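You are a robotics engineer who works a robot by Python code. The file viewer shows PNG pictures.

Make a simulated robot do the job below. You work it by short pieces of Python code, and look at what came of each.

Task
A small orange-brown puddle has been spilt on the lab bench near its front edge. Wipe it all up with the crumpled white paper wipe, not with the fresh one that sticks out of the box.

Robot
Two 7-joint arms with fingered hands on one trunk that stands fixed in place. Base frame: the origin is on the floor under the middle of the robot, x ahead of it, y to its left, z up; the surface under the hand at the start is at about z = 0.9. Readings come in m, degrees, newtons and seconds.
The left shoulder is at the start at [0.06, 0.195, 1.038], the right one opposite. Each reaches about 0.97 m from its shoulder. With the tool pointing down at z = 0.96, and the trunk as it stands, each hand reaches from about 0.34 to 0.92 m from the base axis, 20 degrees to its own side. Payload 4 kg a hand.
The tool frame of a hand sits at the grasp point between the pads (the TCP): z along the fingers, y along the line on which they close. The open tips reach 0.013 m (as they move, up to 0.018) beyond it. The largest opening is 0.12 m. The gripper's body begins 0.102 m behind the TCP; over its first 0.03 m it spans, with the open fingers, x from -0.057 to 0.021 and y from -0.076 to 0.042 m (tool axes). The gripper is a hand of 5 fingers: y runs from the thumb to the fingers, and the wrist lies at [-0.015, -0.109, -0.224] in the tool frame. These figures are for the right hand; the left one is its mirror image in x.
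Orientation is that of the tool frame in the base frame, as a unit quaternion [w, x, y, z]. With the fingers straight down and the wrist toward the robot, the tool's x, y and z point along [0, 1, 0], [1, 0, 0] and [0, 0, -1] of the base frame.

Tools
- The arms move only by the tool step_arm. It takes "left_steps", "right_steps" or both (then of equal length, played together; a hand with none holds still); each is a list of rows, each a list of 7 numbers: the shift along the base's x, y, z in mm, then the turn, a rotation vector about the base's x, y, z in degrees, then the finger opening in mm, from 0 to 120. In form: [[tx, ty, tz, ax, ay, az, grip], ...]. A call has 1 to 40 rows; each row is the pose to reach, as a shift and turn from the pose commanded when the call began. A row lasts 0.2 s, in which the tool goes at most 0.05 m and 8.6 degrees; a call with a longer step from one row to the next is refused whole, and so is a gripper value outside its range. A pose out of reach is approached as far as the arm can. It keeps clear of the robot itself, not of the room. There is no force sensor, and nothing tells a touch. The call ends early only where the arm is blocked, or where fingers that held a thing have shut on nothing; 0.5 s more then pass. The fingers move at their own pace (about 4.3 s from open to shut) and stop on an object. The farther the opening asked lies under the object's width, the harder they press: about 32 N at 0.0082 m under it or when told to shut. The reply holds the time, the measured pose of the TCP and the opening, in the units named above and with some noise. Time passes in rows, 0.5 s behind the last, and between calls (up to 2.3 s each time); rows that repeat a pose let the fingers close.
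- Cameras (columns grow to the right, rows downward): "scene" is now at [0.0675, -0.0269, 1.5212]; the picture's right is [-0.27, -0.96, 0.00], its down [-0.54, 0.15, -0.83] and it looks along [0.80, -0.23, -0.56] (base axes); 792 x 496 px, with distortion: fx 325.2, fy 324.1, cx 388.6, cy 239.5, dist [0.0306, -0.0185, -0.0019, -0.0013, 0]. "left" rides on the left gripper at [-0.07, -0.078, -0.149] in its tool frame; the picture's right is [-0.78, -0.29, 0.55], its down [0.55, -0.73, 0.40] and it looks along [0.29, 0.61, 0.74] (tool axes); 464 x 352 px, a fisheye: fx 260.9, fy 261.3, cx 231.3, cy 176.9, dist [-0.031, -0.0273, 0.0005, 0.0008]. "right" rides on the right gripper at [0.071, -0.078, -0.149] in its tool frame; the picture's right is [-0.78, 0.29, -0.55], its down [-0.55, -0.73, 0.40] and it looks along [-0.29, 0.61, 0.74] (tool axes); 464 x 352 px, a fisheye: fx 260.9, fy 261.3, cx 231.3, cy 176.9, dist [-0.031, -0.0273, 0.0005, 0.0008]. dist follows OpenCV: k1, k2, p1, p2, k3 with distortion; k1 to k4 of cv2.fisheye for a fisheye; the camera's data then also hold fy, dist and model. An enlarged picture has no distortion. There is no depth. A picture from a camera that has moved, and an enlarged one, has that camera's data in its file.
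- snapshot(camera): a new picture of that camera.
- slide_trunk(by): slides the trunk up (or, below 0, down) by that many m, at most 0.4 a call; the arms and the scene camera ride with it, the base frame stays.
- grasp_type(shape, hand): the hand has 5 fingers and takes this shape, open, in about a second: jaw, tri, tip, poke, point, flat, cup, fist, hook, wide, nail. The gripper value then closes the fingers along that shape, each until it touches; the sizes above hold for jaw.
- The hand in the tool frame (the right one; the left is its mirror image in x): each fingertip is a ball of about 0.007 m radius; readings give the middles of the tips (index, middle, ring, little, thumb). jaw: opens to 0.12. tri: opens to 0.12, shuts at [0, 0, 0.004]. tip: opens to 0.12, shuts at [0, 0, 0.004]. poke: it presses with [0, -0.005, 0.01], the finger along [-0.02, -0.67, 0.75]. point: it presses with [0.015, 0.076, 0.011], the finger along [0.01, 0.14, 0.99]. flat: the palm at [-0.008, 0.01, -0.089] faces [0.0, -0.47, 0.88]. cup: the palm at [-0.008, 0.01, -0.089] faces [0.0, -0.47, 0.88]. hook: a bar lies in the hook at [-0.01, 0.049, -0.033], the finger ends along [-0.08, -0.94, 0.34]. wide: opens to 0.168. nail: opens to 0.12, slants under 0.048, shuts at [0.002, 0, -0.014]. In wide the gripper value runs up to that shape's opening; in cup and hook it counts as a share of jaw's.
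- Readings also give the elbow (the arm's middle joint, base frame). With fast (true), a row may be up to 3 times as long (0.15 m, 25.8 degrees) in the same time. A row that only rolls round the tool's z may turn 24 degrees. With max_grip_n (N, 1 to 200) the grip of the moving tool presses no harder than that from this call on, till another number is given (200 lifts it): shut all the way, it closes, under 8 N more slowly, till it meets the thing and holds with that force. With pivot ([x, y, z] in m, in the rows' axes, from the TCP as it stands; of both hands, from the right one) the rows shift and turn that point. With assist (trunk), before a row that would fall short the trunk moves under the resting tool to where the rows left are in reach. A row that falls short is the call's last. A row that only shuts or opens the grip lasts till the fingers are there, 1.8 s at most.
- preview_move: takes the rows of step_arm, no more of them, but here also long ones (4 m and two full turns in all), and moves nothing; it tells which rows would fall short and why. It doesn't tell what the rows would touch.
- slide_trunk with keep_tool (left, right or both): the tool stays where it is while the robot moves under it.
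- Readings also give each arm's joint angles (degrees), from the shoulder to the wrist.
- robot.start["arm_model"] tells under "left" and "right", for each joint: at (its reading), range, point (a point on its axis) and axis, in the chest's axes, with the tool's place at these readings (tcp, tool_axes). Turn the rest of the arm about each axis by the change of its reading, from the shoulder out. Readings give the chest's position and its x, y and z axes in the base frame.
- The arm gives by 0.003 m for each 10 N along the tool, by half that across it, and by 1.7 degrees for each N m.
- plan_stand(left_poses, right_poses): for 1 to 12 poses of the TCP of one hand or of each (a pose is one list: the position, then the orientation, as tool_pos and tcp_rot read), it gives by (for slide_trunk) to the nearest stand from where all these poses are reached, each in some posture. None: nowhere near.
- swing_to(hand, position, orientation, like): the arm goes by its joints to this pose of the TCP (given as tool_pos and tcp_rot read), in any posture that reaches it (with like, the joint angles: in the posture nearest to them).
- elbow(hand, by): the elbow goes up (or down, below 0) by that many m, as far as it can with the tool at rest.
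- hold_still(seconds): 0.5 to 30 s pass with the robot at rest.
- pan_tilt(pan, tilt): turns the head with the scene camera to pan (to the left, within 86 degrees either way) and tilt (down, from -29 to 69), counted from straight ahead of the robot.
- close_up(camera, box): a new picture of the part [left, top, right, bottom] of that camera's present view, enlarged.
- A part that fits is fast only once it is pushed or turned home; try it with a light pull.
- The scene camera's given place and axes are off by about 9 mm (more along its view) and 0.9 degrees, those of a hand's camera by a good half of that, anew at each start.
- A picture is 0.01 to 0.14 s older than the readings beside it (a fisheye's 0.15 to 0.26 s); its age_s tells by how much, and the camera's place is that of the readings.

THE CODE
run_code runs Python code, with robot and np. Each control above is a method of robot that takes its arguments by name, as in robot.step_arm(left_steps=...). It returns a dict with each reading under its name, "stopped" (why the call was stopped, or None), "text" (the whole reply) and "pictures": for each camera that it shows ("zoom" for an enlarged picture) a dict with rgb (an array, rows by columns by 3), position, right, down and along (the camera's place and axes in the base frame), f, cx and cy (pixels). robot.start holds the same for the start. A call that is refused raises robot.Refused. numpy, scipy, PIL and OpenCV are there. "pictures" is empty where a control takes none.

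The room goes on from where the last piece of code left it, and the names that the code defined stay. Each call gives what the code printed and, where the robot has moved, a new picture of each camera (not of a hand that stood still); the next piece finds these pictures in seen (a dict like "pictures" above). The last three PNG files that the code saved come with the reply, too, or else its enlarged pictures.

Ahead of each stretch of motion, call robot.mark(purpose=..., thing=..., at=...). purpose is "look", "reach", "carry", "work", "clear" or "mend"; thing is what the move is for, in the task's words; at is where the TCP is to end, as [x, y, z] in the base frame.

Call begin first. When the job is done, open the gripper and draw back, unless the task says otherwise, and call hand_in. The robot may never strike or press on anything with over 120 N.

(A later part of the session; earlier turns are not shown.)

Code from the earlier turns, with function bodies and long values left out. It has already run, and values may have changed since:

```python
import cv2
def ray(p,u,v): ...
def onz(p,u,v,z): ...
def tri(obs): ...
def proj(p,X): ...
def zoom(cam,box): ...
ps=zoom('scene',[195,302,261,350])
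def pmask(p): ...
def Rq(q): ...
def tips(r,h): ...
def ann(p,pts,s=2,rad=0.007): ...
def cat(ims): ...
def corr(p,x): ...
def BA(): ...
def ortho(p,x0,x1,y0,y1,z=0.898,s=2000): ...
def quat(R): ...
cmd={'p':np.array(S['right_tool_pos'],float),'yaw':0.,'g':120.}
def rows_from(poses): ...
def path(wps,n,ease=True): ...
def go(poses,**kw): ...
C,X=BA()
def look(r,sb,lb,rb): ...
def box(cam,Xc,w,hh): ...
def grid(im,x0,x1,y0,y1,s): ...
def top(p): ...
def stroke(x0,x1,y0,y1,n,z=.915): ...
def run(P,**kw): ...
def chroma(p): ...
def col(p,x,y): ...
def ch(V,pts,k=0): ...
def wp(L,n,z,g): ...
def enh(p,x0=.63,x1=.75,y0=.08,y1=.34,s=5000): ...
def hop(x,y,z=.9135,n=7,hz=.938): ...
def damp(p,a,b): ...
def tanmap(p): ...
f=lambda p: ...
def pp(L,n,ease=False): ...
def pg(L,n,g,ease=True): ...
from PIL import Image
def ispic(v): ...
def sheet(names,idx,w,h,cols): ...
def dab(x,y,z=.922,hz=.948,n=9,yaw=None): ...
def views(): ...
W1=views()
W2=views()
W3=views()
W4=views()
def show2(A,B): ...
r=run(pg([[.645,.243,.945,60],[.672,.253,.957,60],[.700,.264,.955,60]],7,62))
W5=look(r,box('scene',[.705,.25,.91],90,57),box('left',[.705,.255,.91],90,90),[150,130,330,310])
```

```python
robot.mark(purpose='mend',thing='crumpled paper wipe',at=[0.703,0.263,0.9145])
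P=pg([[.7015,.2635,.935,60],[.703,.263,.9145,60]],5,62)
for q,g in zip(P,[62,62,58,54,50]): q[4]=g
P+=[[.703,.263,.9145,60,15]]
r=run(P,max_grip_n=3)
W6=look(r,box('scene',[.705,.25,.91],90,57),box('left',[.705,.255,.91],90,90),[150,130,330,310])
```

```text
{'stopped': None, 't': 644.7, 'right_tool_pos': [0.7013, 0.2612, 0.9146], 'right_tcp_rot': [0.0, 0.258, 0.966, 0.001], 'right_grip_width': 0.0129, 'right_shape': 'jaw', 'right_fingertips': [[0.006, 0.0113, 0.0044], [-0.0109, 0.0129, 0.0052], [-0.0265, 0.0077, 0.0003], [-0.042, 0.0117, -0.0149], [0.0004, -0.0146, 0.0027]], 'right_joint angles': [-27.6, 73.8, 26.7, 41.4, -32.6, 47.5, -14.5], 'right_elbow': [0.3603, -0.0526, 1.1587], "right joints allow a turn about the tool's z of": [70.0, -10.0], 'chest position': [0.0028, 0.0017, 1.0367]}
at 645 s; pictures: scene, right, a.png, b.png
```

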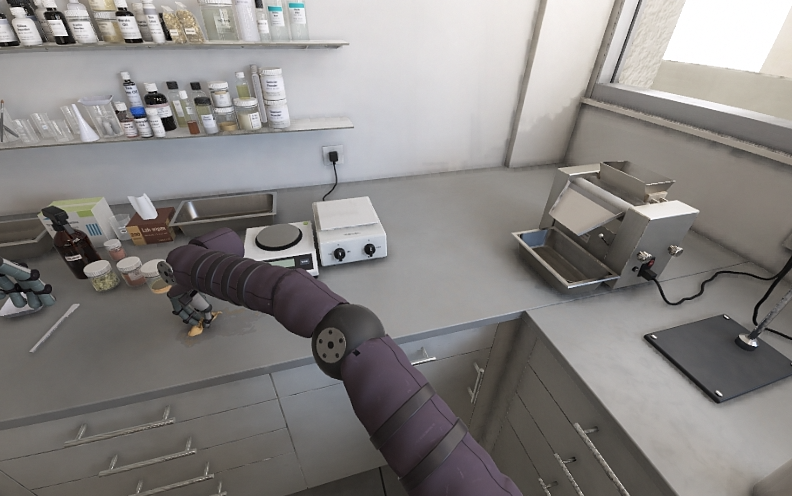

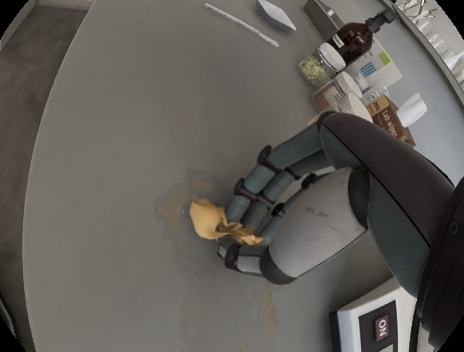

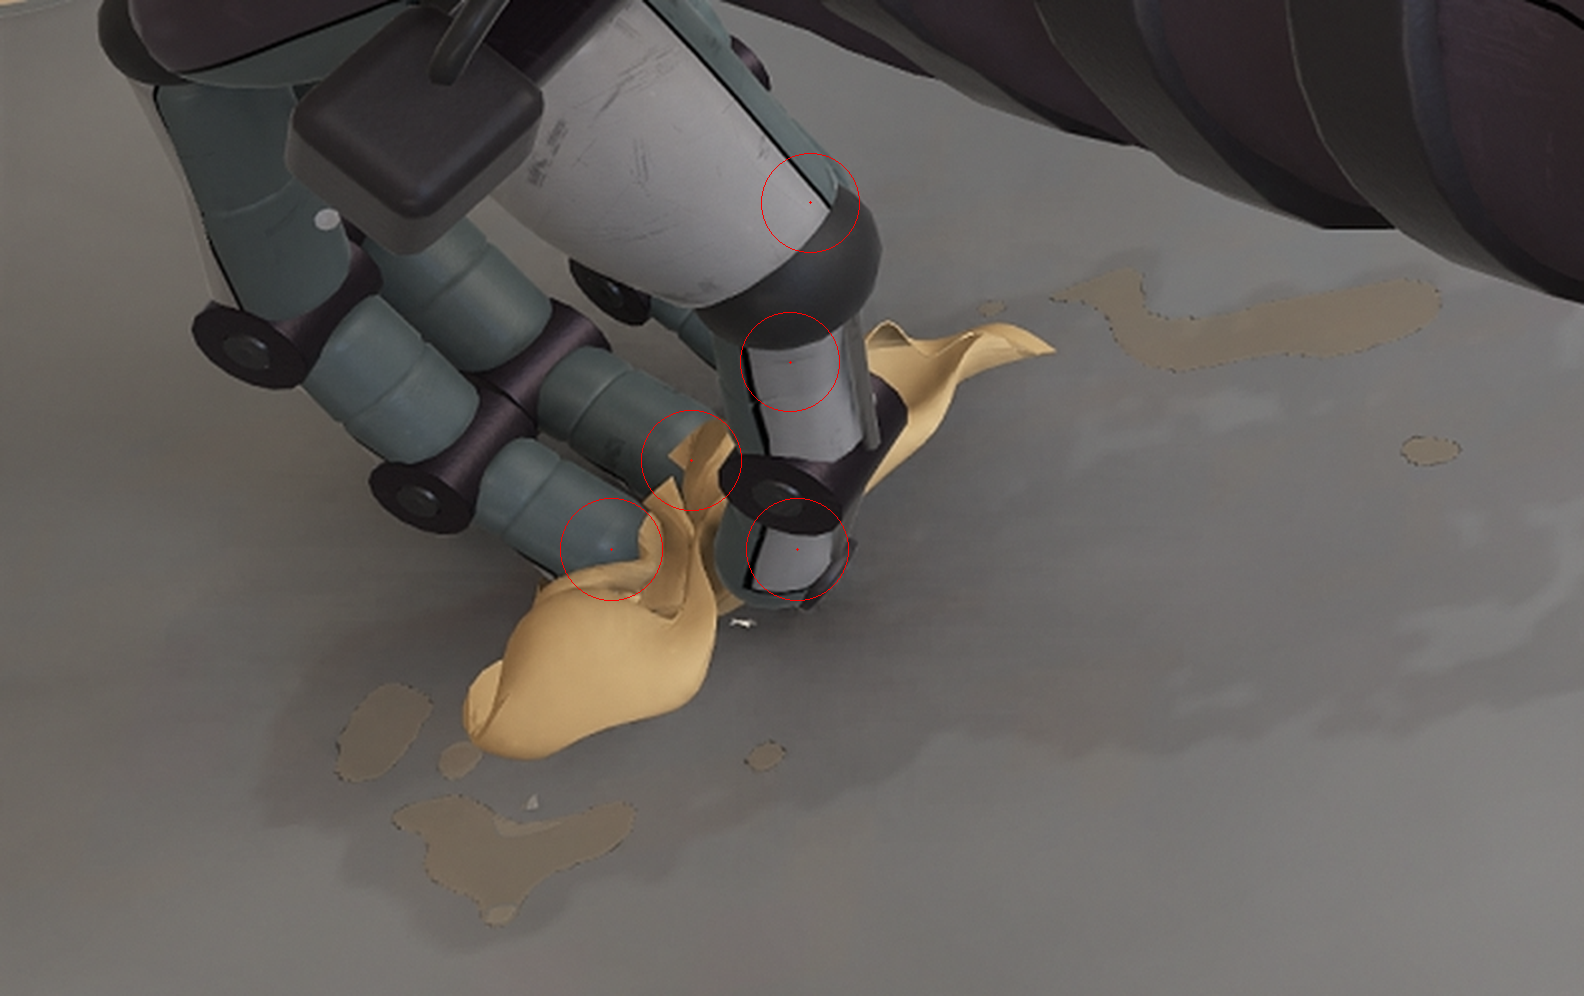

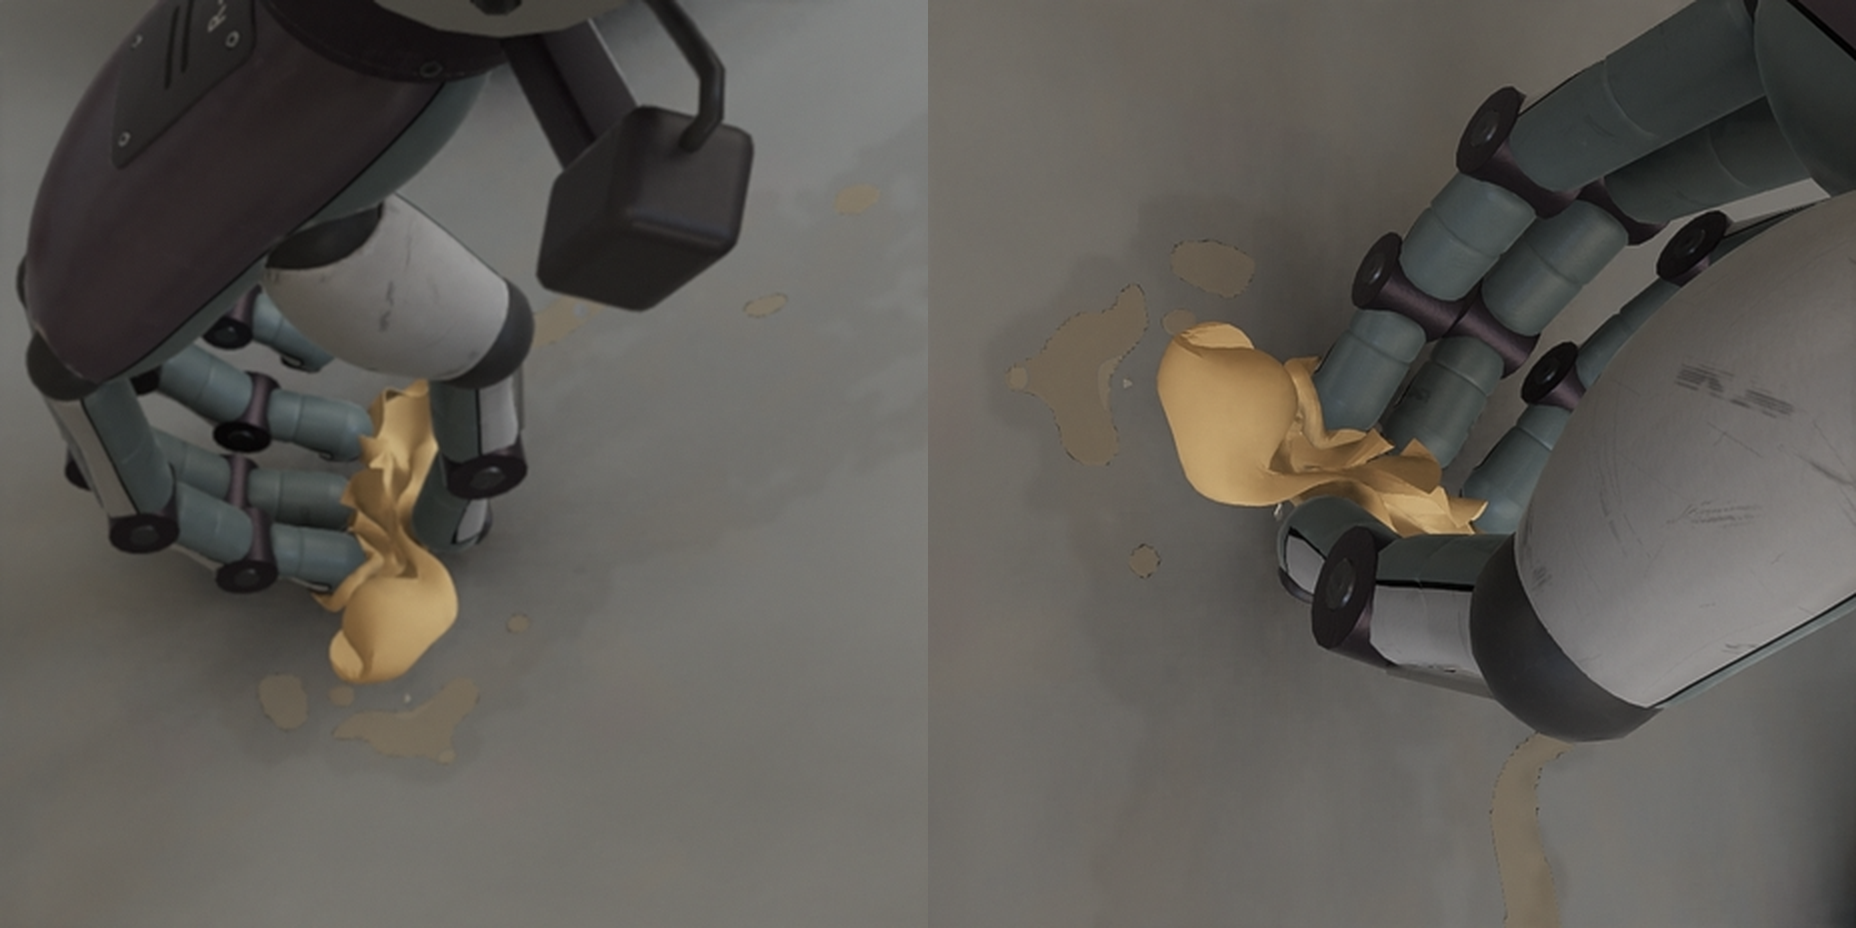

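```python
robot.mark(purpose='work',thing='orange-brown puddle',at=[0.735,0.203,0.9145])
r=run(dab(.735,.203,z=.9145,hz=.95,n=15,yaw=8))
W7=views()
r=robot.hold_still(seconds=12)
W8=views()
show2(W7,W8)
```

```text
{'stopped': None, 't': 648.5, 'right_tool_pos': [0.7322, 0.2058, 0.9159], 'right_tcp_rot': [0.001, 0.655, 0.755, 0.0], 'right_grip_width': 0.0108, 'right_shape': 'jaw', 'right_fingertips': [[0.0064, 0.0101, 0.005], [-0.0108, 0.0109, 0.0035], [-0.0263, 0.0063, 0.0001], [-0.0419, 0.0097, -0.0154], [0.0004, -0.0146, 0.0027]], 'right_joint angles': [-41.8, 68.6, -8.8, 55.3, -38.5, 40.9, 51.7], 'right_elbow': [0.3178, -0.018, 1.2058], "right joints allow a turn about the tool's z of": [30.0, -60.0], 'chest position': [0.0011, 0.0021, 1.0388]}
at 661 s; pictures: scene, right, a.png, b.png, c.png
```

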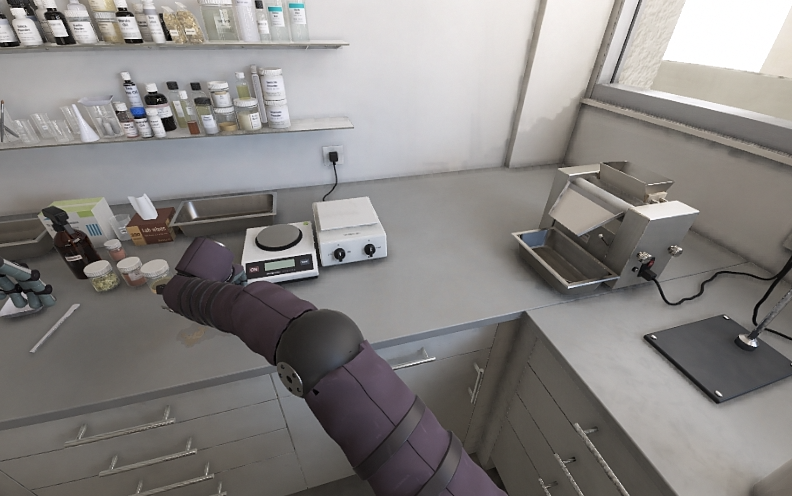

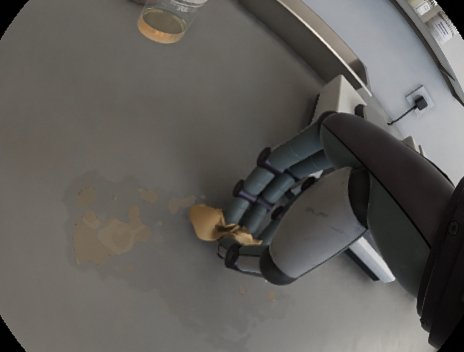

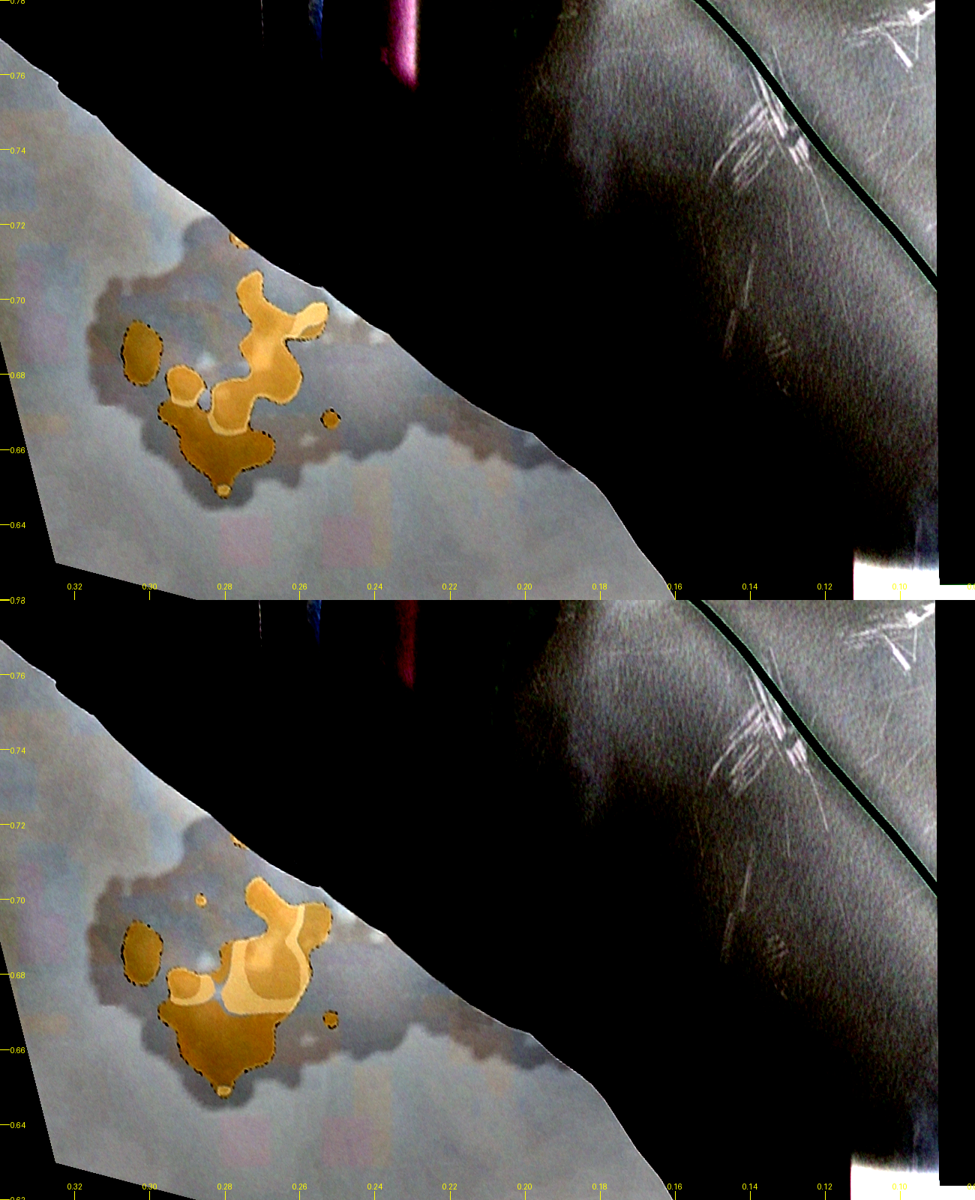

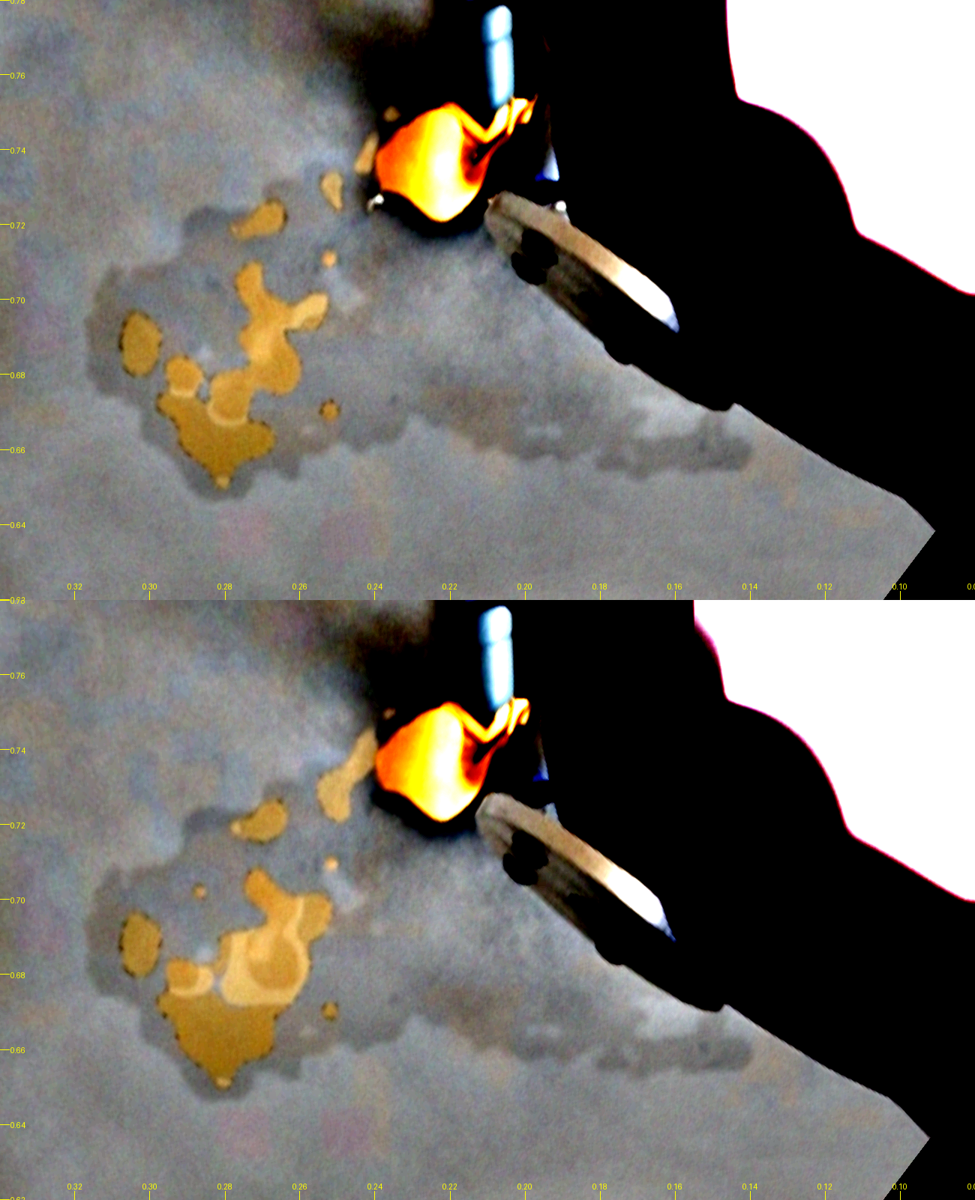

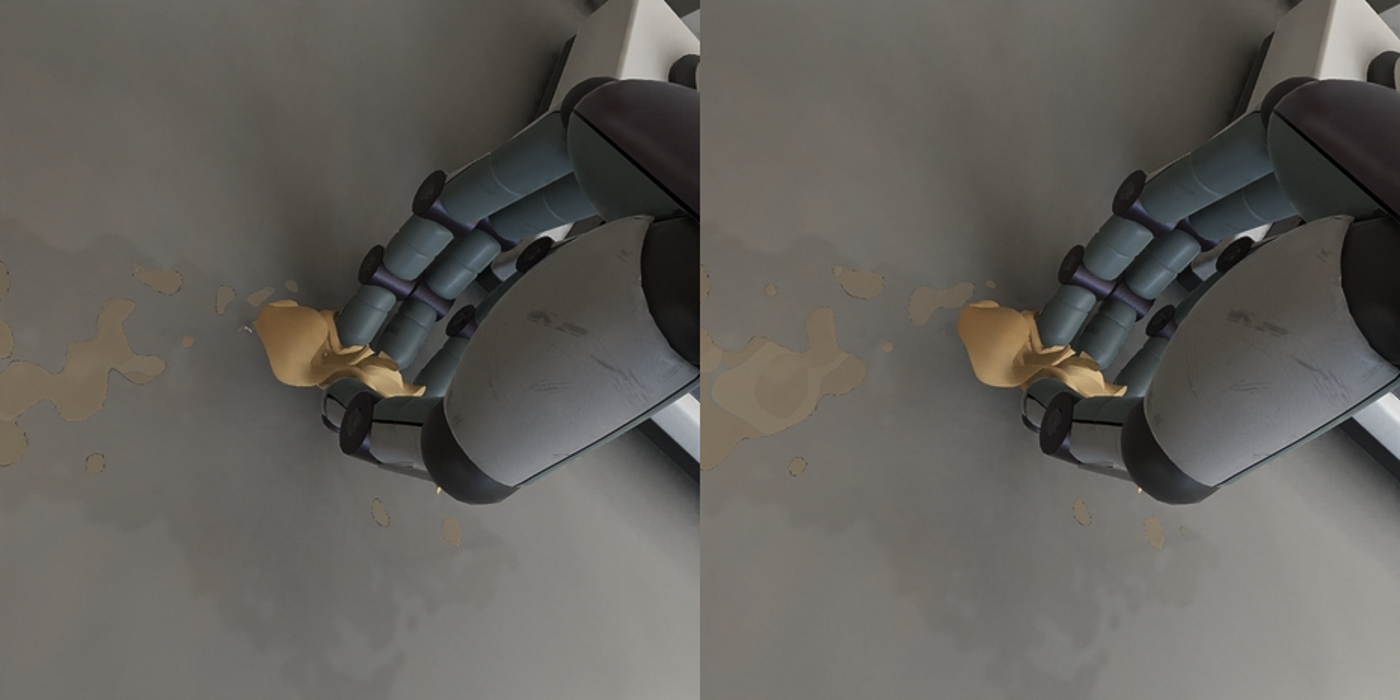

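```python
robot.mark(purpose='carry',thing='crumpled paper wipe',at=[0.700,-0.088,0.9155])
P=pg([[.733,.201,.945,8],[.712,.15,.968,8],[.700,.04,.972,8],[.700,-.06,.962,8],[.700,-.086,.94,8],[.700,-.088,.9155,8]],17,15)
r=run(P)
a=zoom('right',[150,120,350,320]);Image.fromarray(a['rgb']).resize((800,800)).save('a.png')
```

```text
{'stopped': None, 't': 664.4, 'right_tool_pos': [0.6961, -0.0885, 0.9162], 'right_tcp_rot': [0.0, 0.656, 0.754, -0.001], 'right_grip_width': 0.0108, 'right_shape': 'jaw', 'right_fingertips': [[0.0064, 0.0101, 0.005], [-0.0108, 0.0109, 0.0035], [-0.0263, 0.0063, 0.0001], [-0.0419, 0.0097, -0.0154], [0.0004, -0.0146, 0.0027]], 'right_joint angles': [-32.9, 38.2, -22.1, 100.1, -37.8, 14.8, 38.9], 'right_elbow': [0.2723, -0.1683, 1.3212], "right joints allow a turn about the tool's z of": [120.0, -110.0], 'chest position': [0.0017, 0.0013, 1.0373]}
at 664 s; pictures: scene, right, a.png
```

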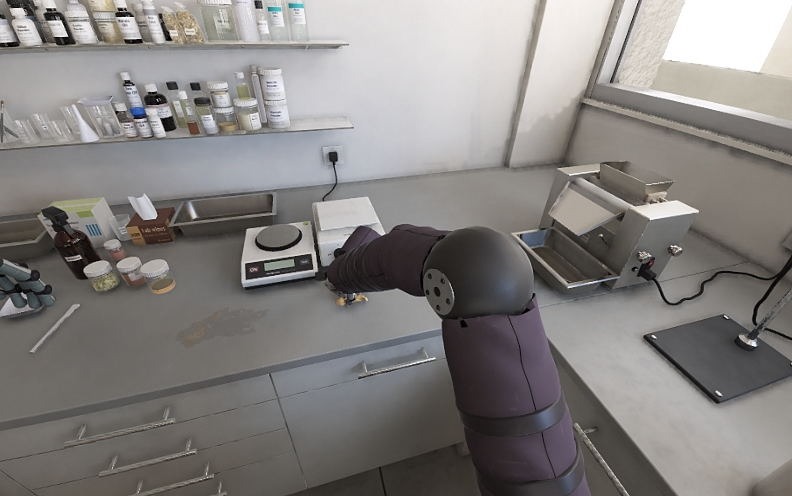

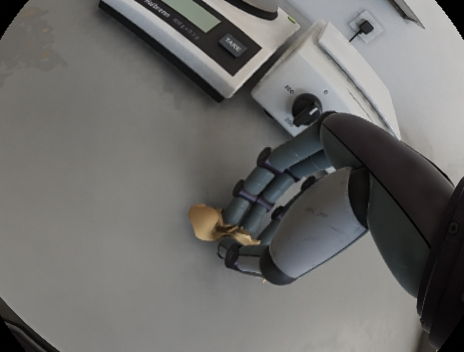

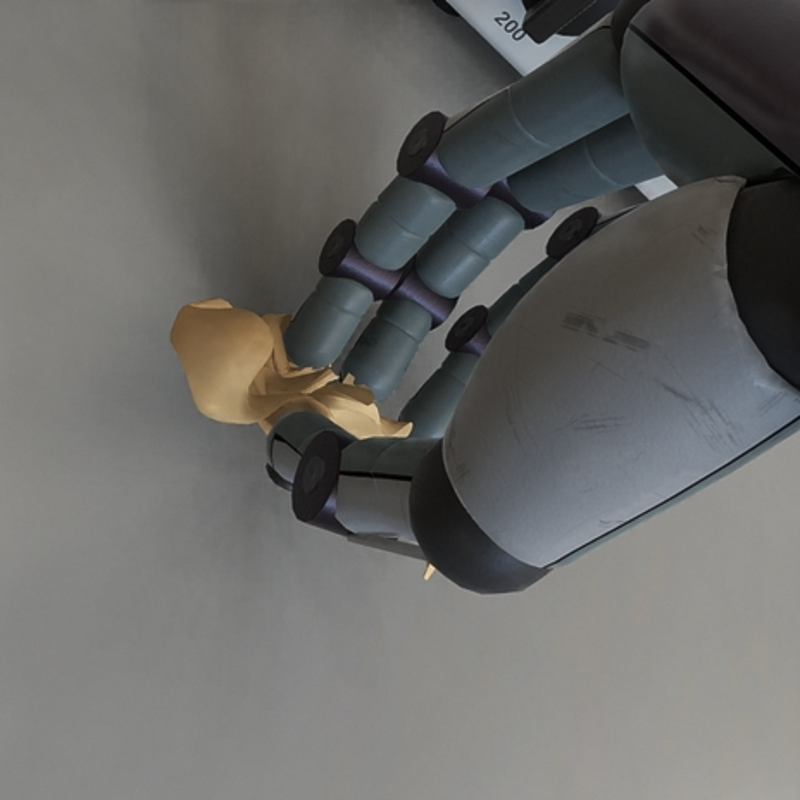

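```python
F=[corr(zoom('scene',box('scene',[.705,.215,.9],112,70)),C[0]),corr(zoom('left',box('left',[.71,.22,.9],130,130)),C[2])]
Image.fromarray(np.vstack([F[0]['rgb'],ps['rgb']])).save('a.png')
Image.fromarray(enh(F[0],.62,.78)).save('b.png')
def tint(p,x0=.63,x1=.77,y0=.10,y1=.33):
    a=np.array(ortho(p,x0,x1,y0,y1,.9,4000)).astype(np.float32)+1
    a=cv2.GaussianBlur(a,(0,0),1.5);v=np.log(a[...,0]/a[...,2]);ok=a.mean(2)>60
    m=(ok&(np.abs(v)<.12)).astype(np.float32)
    bg=cv2.GaussianBlur(v*m,(0,0),90)/(cv2.GaussianBlur(m,(0,0),90)+1e-6)
    d=np.where(ok,v-bg,0);t=d>.08
    return d,t.sum()/1600,np.percentile(d[t],[10,50,90]).round(3),np.clip(d[t]-.13,0,None).sum()/1600
print('now',tint(F[0])[1:]);print('start',tint(corr(ps,C[0]))[1:])
for n in (18,20,30,31): print(n,tint(globals()['V%d'%n][0],.63,.75,.13 if n>=30 else .19,.33)[1:])
```

```text
now (np.float64(21.909375), array([0.121, 0.172, 0.198]), np.float32(0.87443924))
start (np.float64(24.6175), array([0.444, 0.759, 0.802]), np.float32(13.832978))
18 (np.float64(23.87375), array([0.125, 0.185, 0.211]), np.float32(1.133478))
20 (np.float64(14.97375), array([0.106, 0.169, 0.204]), np.float32(0.5610346))
30 (np.float64(18.471875), array([0.11 , 0.167, 0.206]), np.float32(0.729702))
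31 (np.float64(21.2725), array([0.111, 0.163, 0.197]), np.float32(0.7167726))
at 664 s; pictures: a.png, b.png
```

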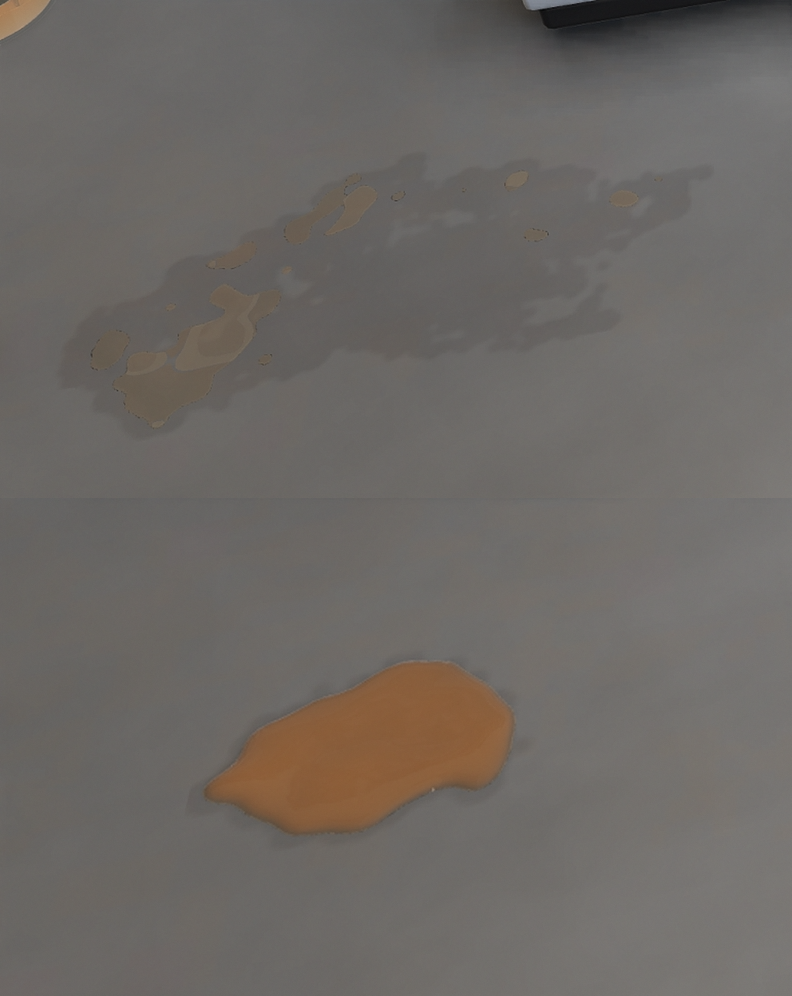

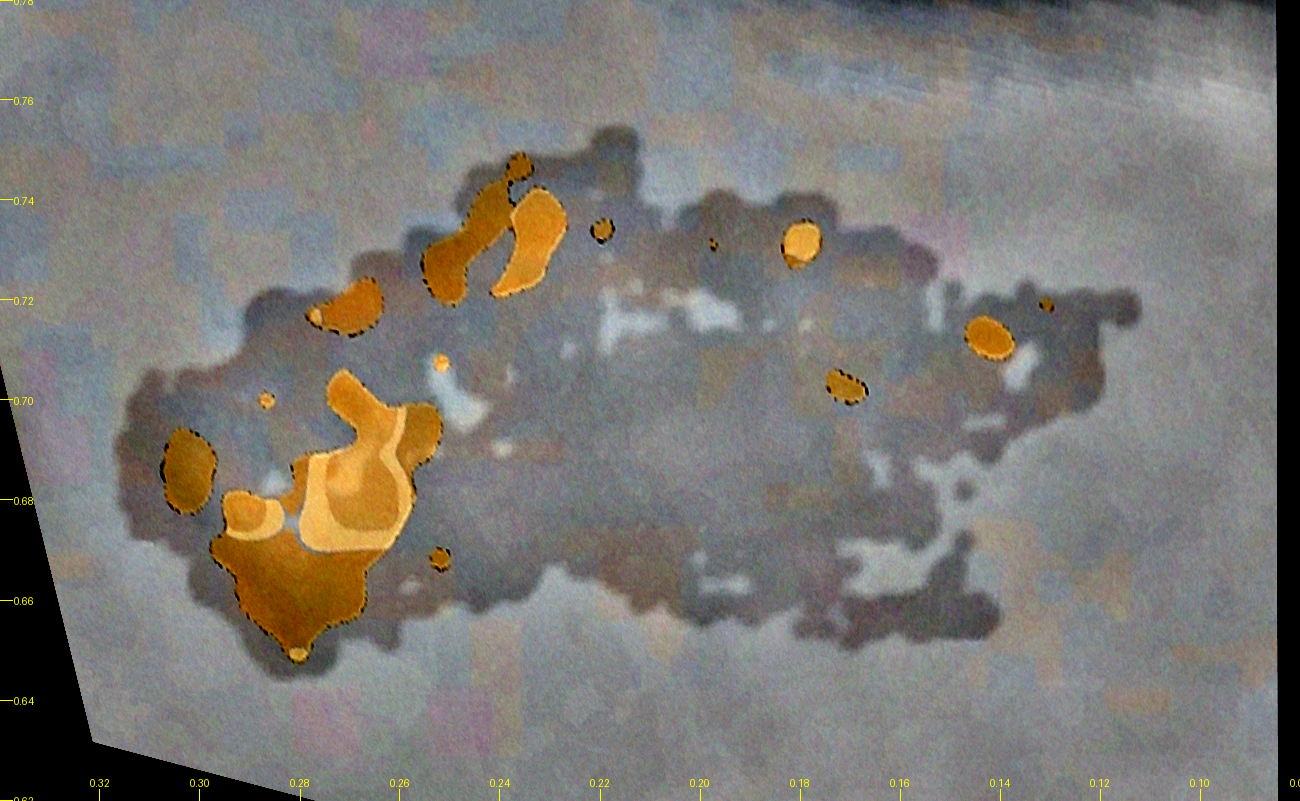

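```python
robot.mark(purpose='work',thing='orange-brown puddle',at=[0.677,0.270,0.914])
P=pg([[.699,-.085,.94,9],[.694,-.03,.962,17],[.686,.11,.966,40],[.679,.235,.955,61],[.677,.268,.936,65],[.677,.270,.914,65]],19,15)
P+=[[.677,.270,.914,65,24]]
r=run(P)
X0=views()
for i in range(2): r=robot.hold_still(seconds=30)
X1=views();print(r['t'],r['right_grip_width'])
show2(X0,X1)
```

```text
{'stopped': None, 't': 669.0, 'right_tool_pos': [0.6762, 0.2713, 0.9139], 'right_tcp_rot': [-0.002, 0.216, 0.976, -0.001], 'right_grip_width': 0.0236, 'right_shape': 'jaw', 'right_fingertips': [[0.0055, 0.0191, 0.005], [-0.0111, 0.0188, 0.0049], [-0.0273, 0.0203, 0.0002], [-0.0419, 0.0221, -0.0147], [0.0, -0.0202, 0.0029]], 'right_joint angles': [-25.6, 71.5, 30.9, 48.4, -35.2, 46.5, -15.7], 'right_elbow': [0.3603, -0.0678, 1.1715], "right joints allow a turn about the tool's z of": [90.0, -10.0], 'chest position': [0.0011, -0.0001, 1.037]}
729.0 0.0243
at 729 s; pictures: scene, right, a.png, b.png, c.png
```

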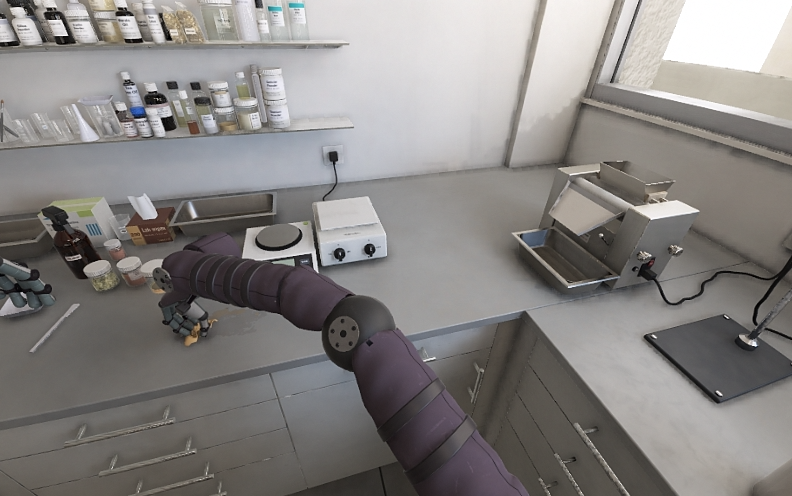

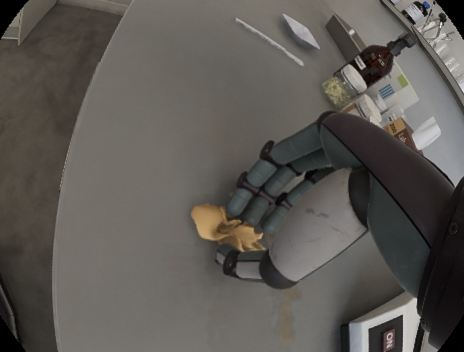

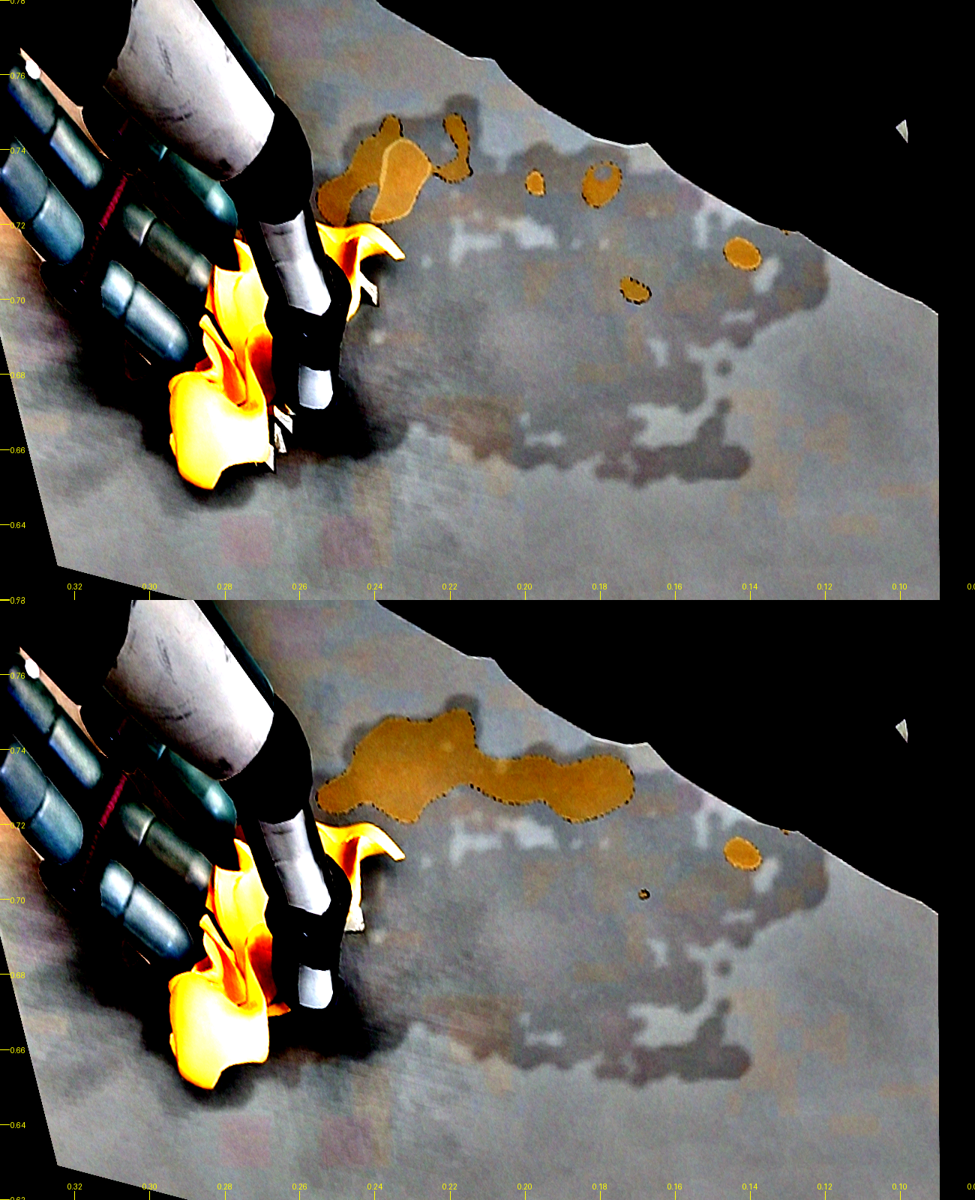

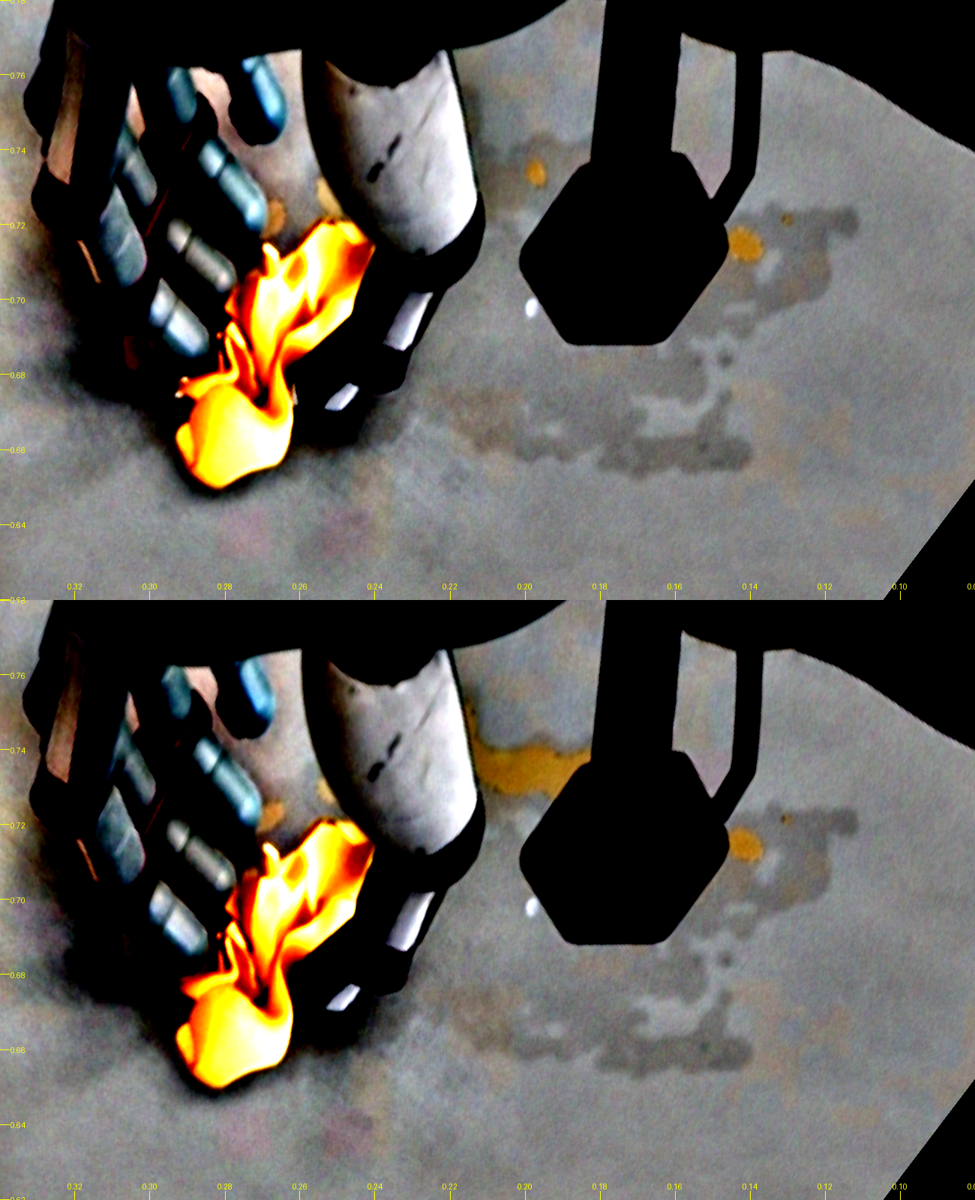

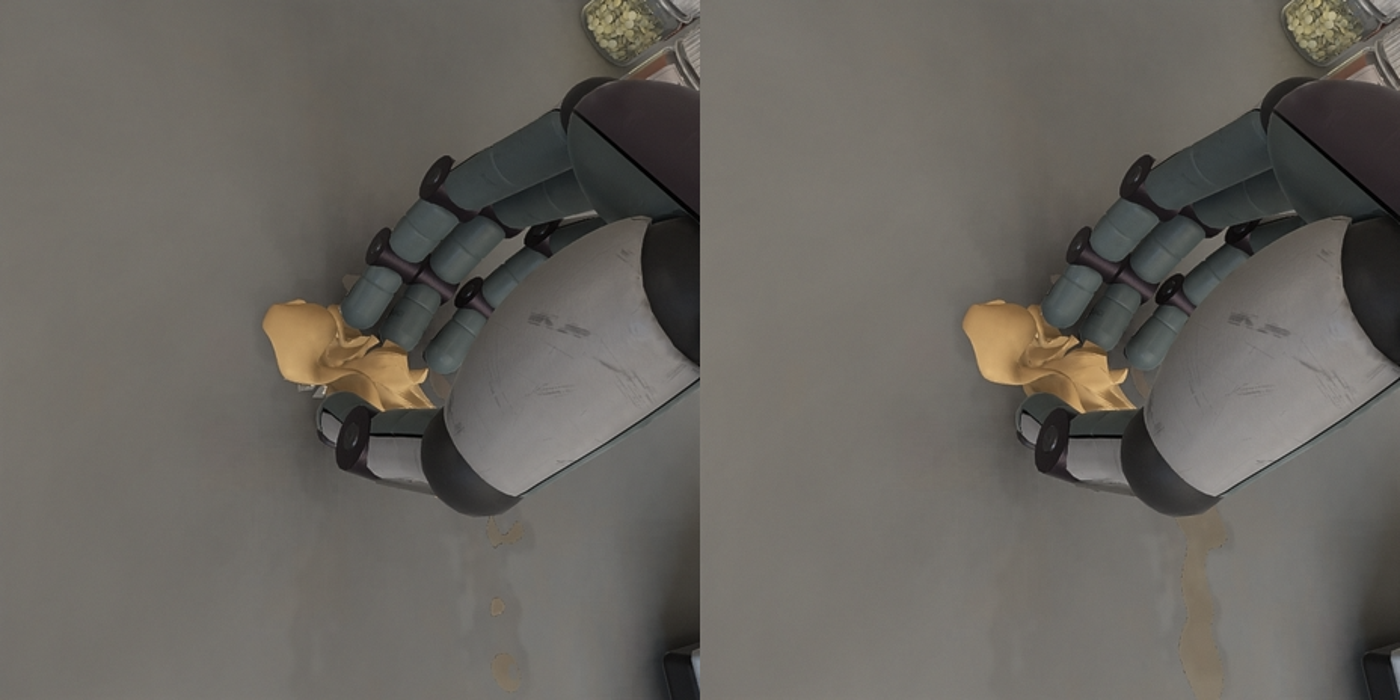

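```python
for i in range(3): r=robot.hold_still(seconds=30)
X2=views(); print(r['t'], r['right_grip_width'])
a=zoom('scene',box('scene',[.685,.262,.905],54,34));Image.fromarray(a['rgb']).save('a.png')
Image.fromarray(enh(X2[0],.62,.78)).save('b.png')
```

```text
819.0 0.0243
at 819 s; pictures: scene, a.png, b.png
```

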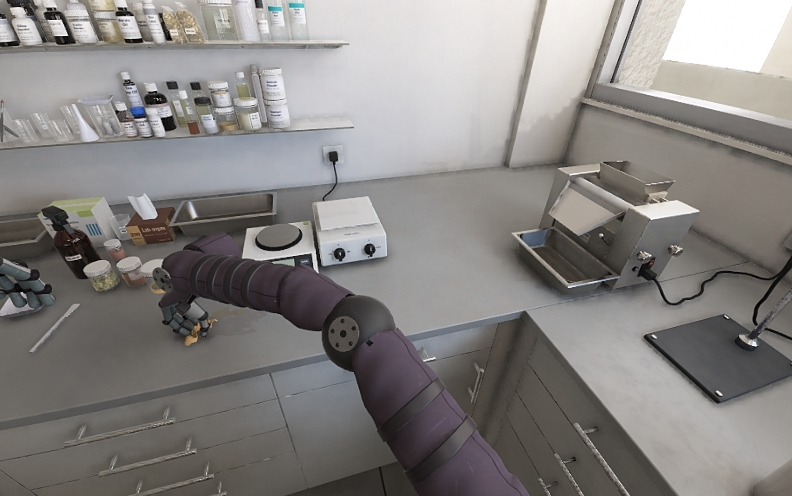

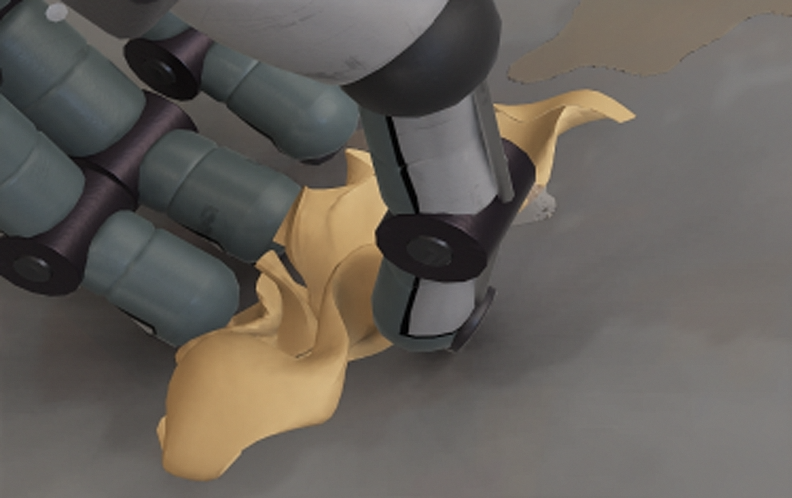

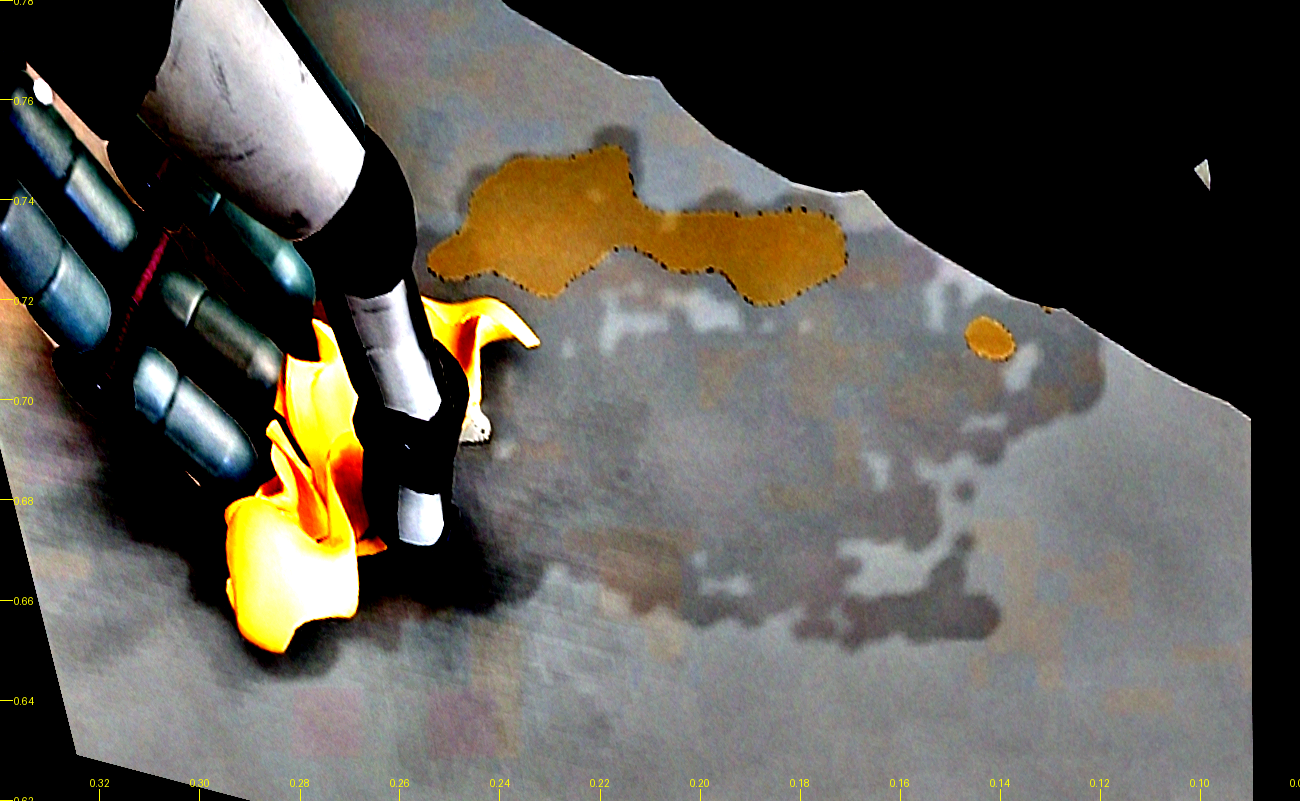

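```python
robot.mark(purpose='carry',thing='crumpled paper wipe',at=[0.700,-0.088,0.9155])
r=run([[.677,.270,.914,65,17]],max_grip_n=2)
r=run(pg([[.677,.269,.938,65],[.683,.24,.958,61],[.694,.16,.966,50]],9,17))
X3=views()
Image.fromarray(X3[0]['rgb']).save('a.png')
Image.fromarray(np.vstack([enh(F[0],.62,.78),enh(X3[0],.62,.78)])).resize((975,1200)).save('b.png')
print('before',tint(F[0],.635,.71,.24,.325)[1:],'after',tint(X3[0],.635,.71,.24,.325)[1:])
```

```text
{'stopped': None, 't': 819.8, 'right_tool_pos': [0.6762, 0.2713, 0.9141], 'right_tcp_rot': [-0.002, 0.215, 0.977, -0.002], 'right_grip_width': 0.0184, 'right_shape': 'jaw', 'right_fingertips': [[0.0065, 0.0162, 0.0045], [-0.0107, 0.0159, 0.005], [-0.0278, 0.0122, 0.0005], [-0.0415, 0.0144, -0.0161], [0.0011, -0.0166, 0.0034]], 'right_joint angles': [-25.6, 71.5, 30.9, 48.4, -35.2, 46.5, -15.7], 'right_elbow': [0.3603, -0.0678, 1.1715], "right joints allow a turn about the tool's z of": [90.0, -10.0], 'chest position': [0.0011, -0.0001, 1.037]}
{'stopped': None, 't': 822.1, 'right_tool_pos': [0.6905, 0.1592, 0.9646], 'right_tcp_rot': [-0.002, 0.34, 0.94, -0.002], 'right_grip_width': 0.0176, 'right_shape': 'jaw', 'right_fingertips': [[0.006, 0.0144, 0.0054], [-0.0107, 0.0159, 0.005], [-0.0289, 0.0155, 0.0002], [-0.0419, 0.0189, -0.0156], [-0.0002, -0.0168, 0.0033]], 'right_joint angles': [-21.4, 53.1, 20.3, 69.2, -32.1, 38.4, -2.0], 'right_elbow': [0.3384, -0.1416, 1.2511], "right joints allow a turn about the tool's z of": [100.0, -40.0], 'chest position': [0.0011, -0.0004, 1.037]}
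before (np.float64(14.75), array([0.133, 0.171, 0.192]), np.float32(0.58286464)) after (np.float64(19.455625), array([0.398, 0.494, 0.601]), np.float32(6.9742265))
at 822 s; pictures: scene, right, a.png, b.png
```

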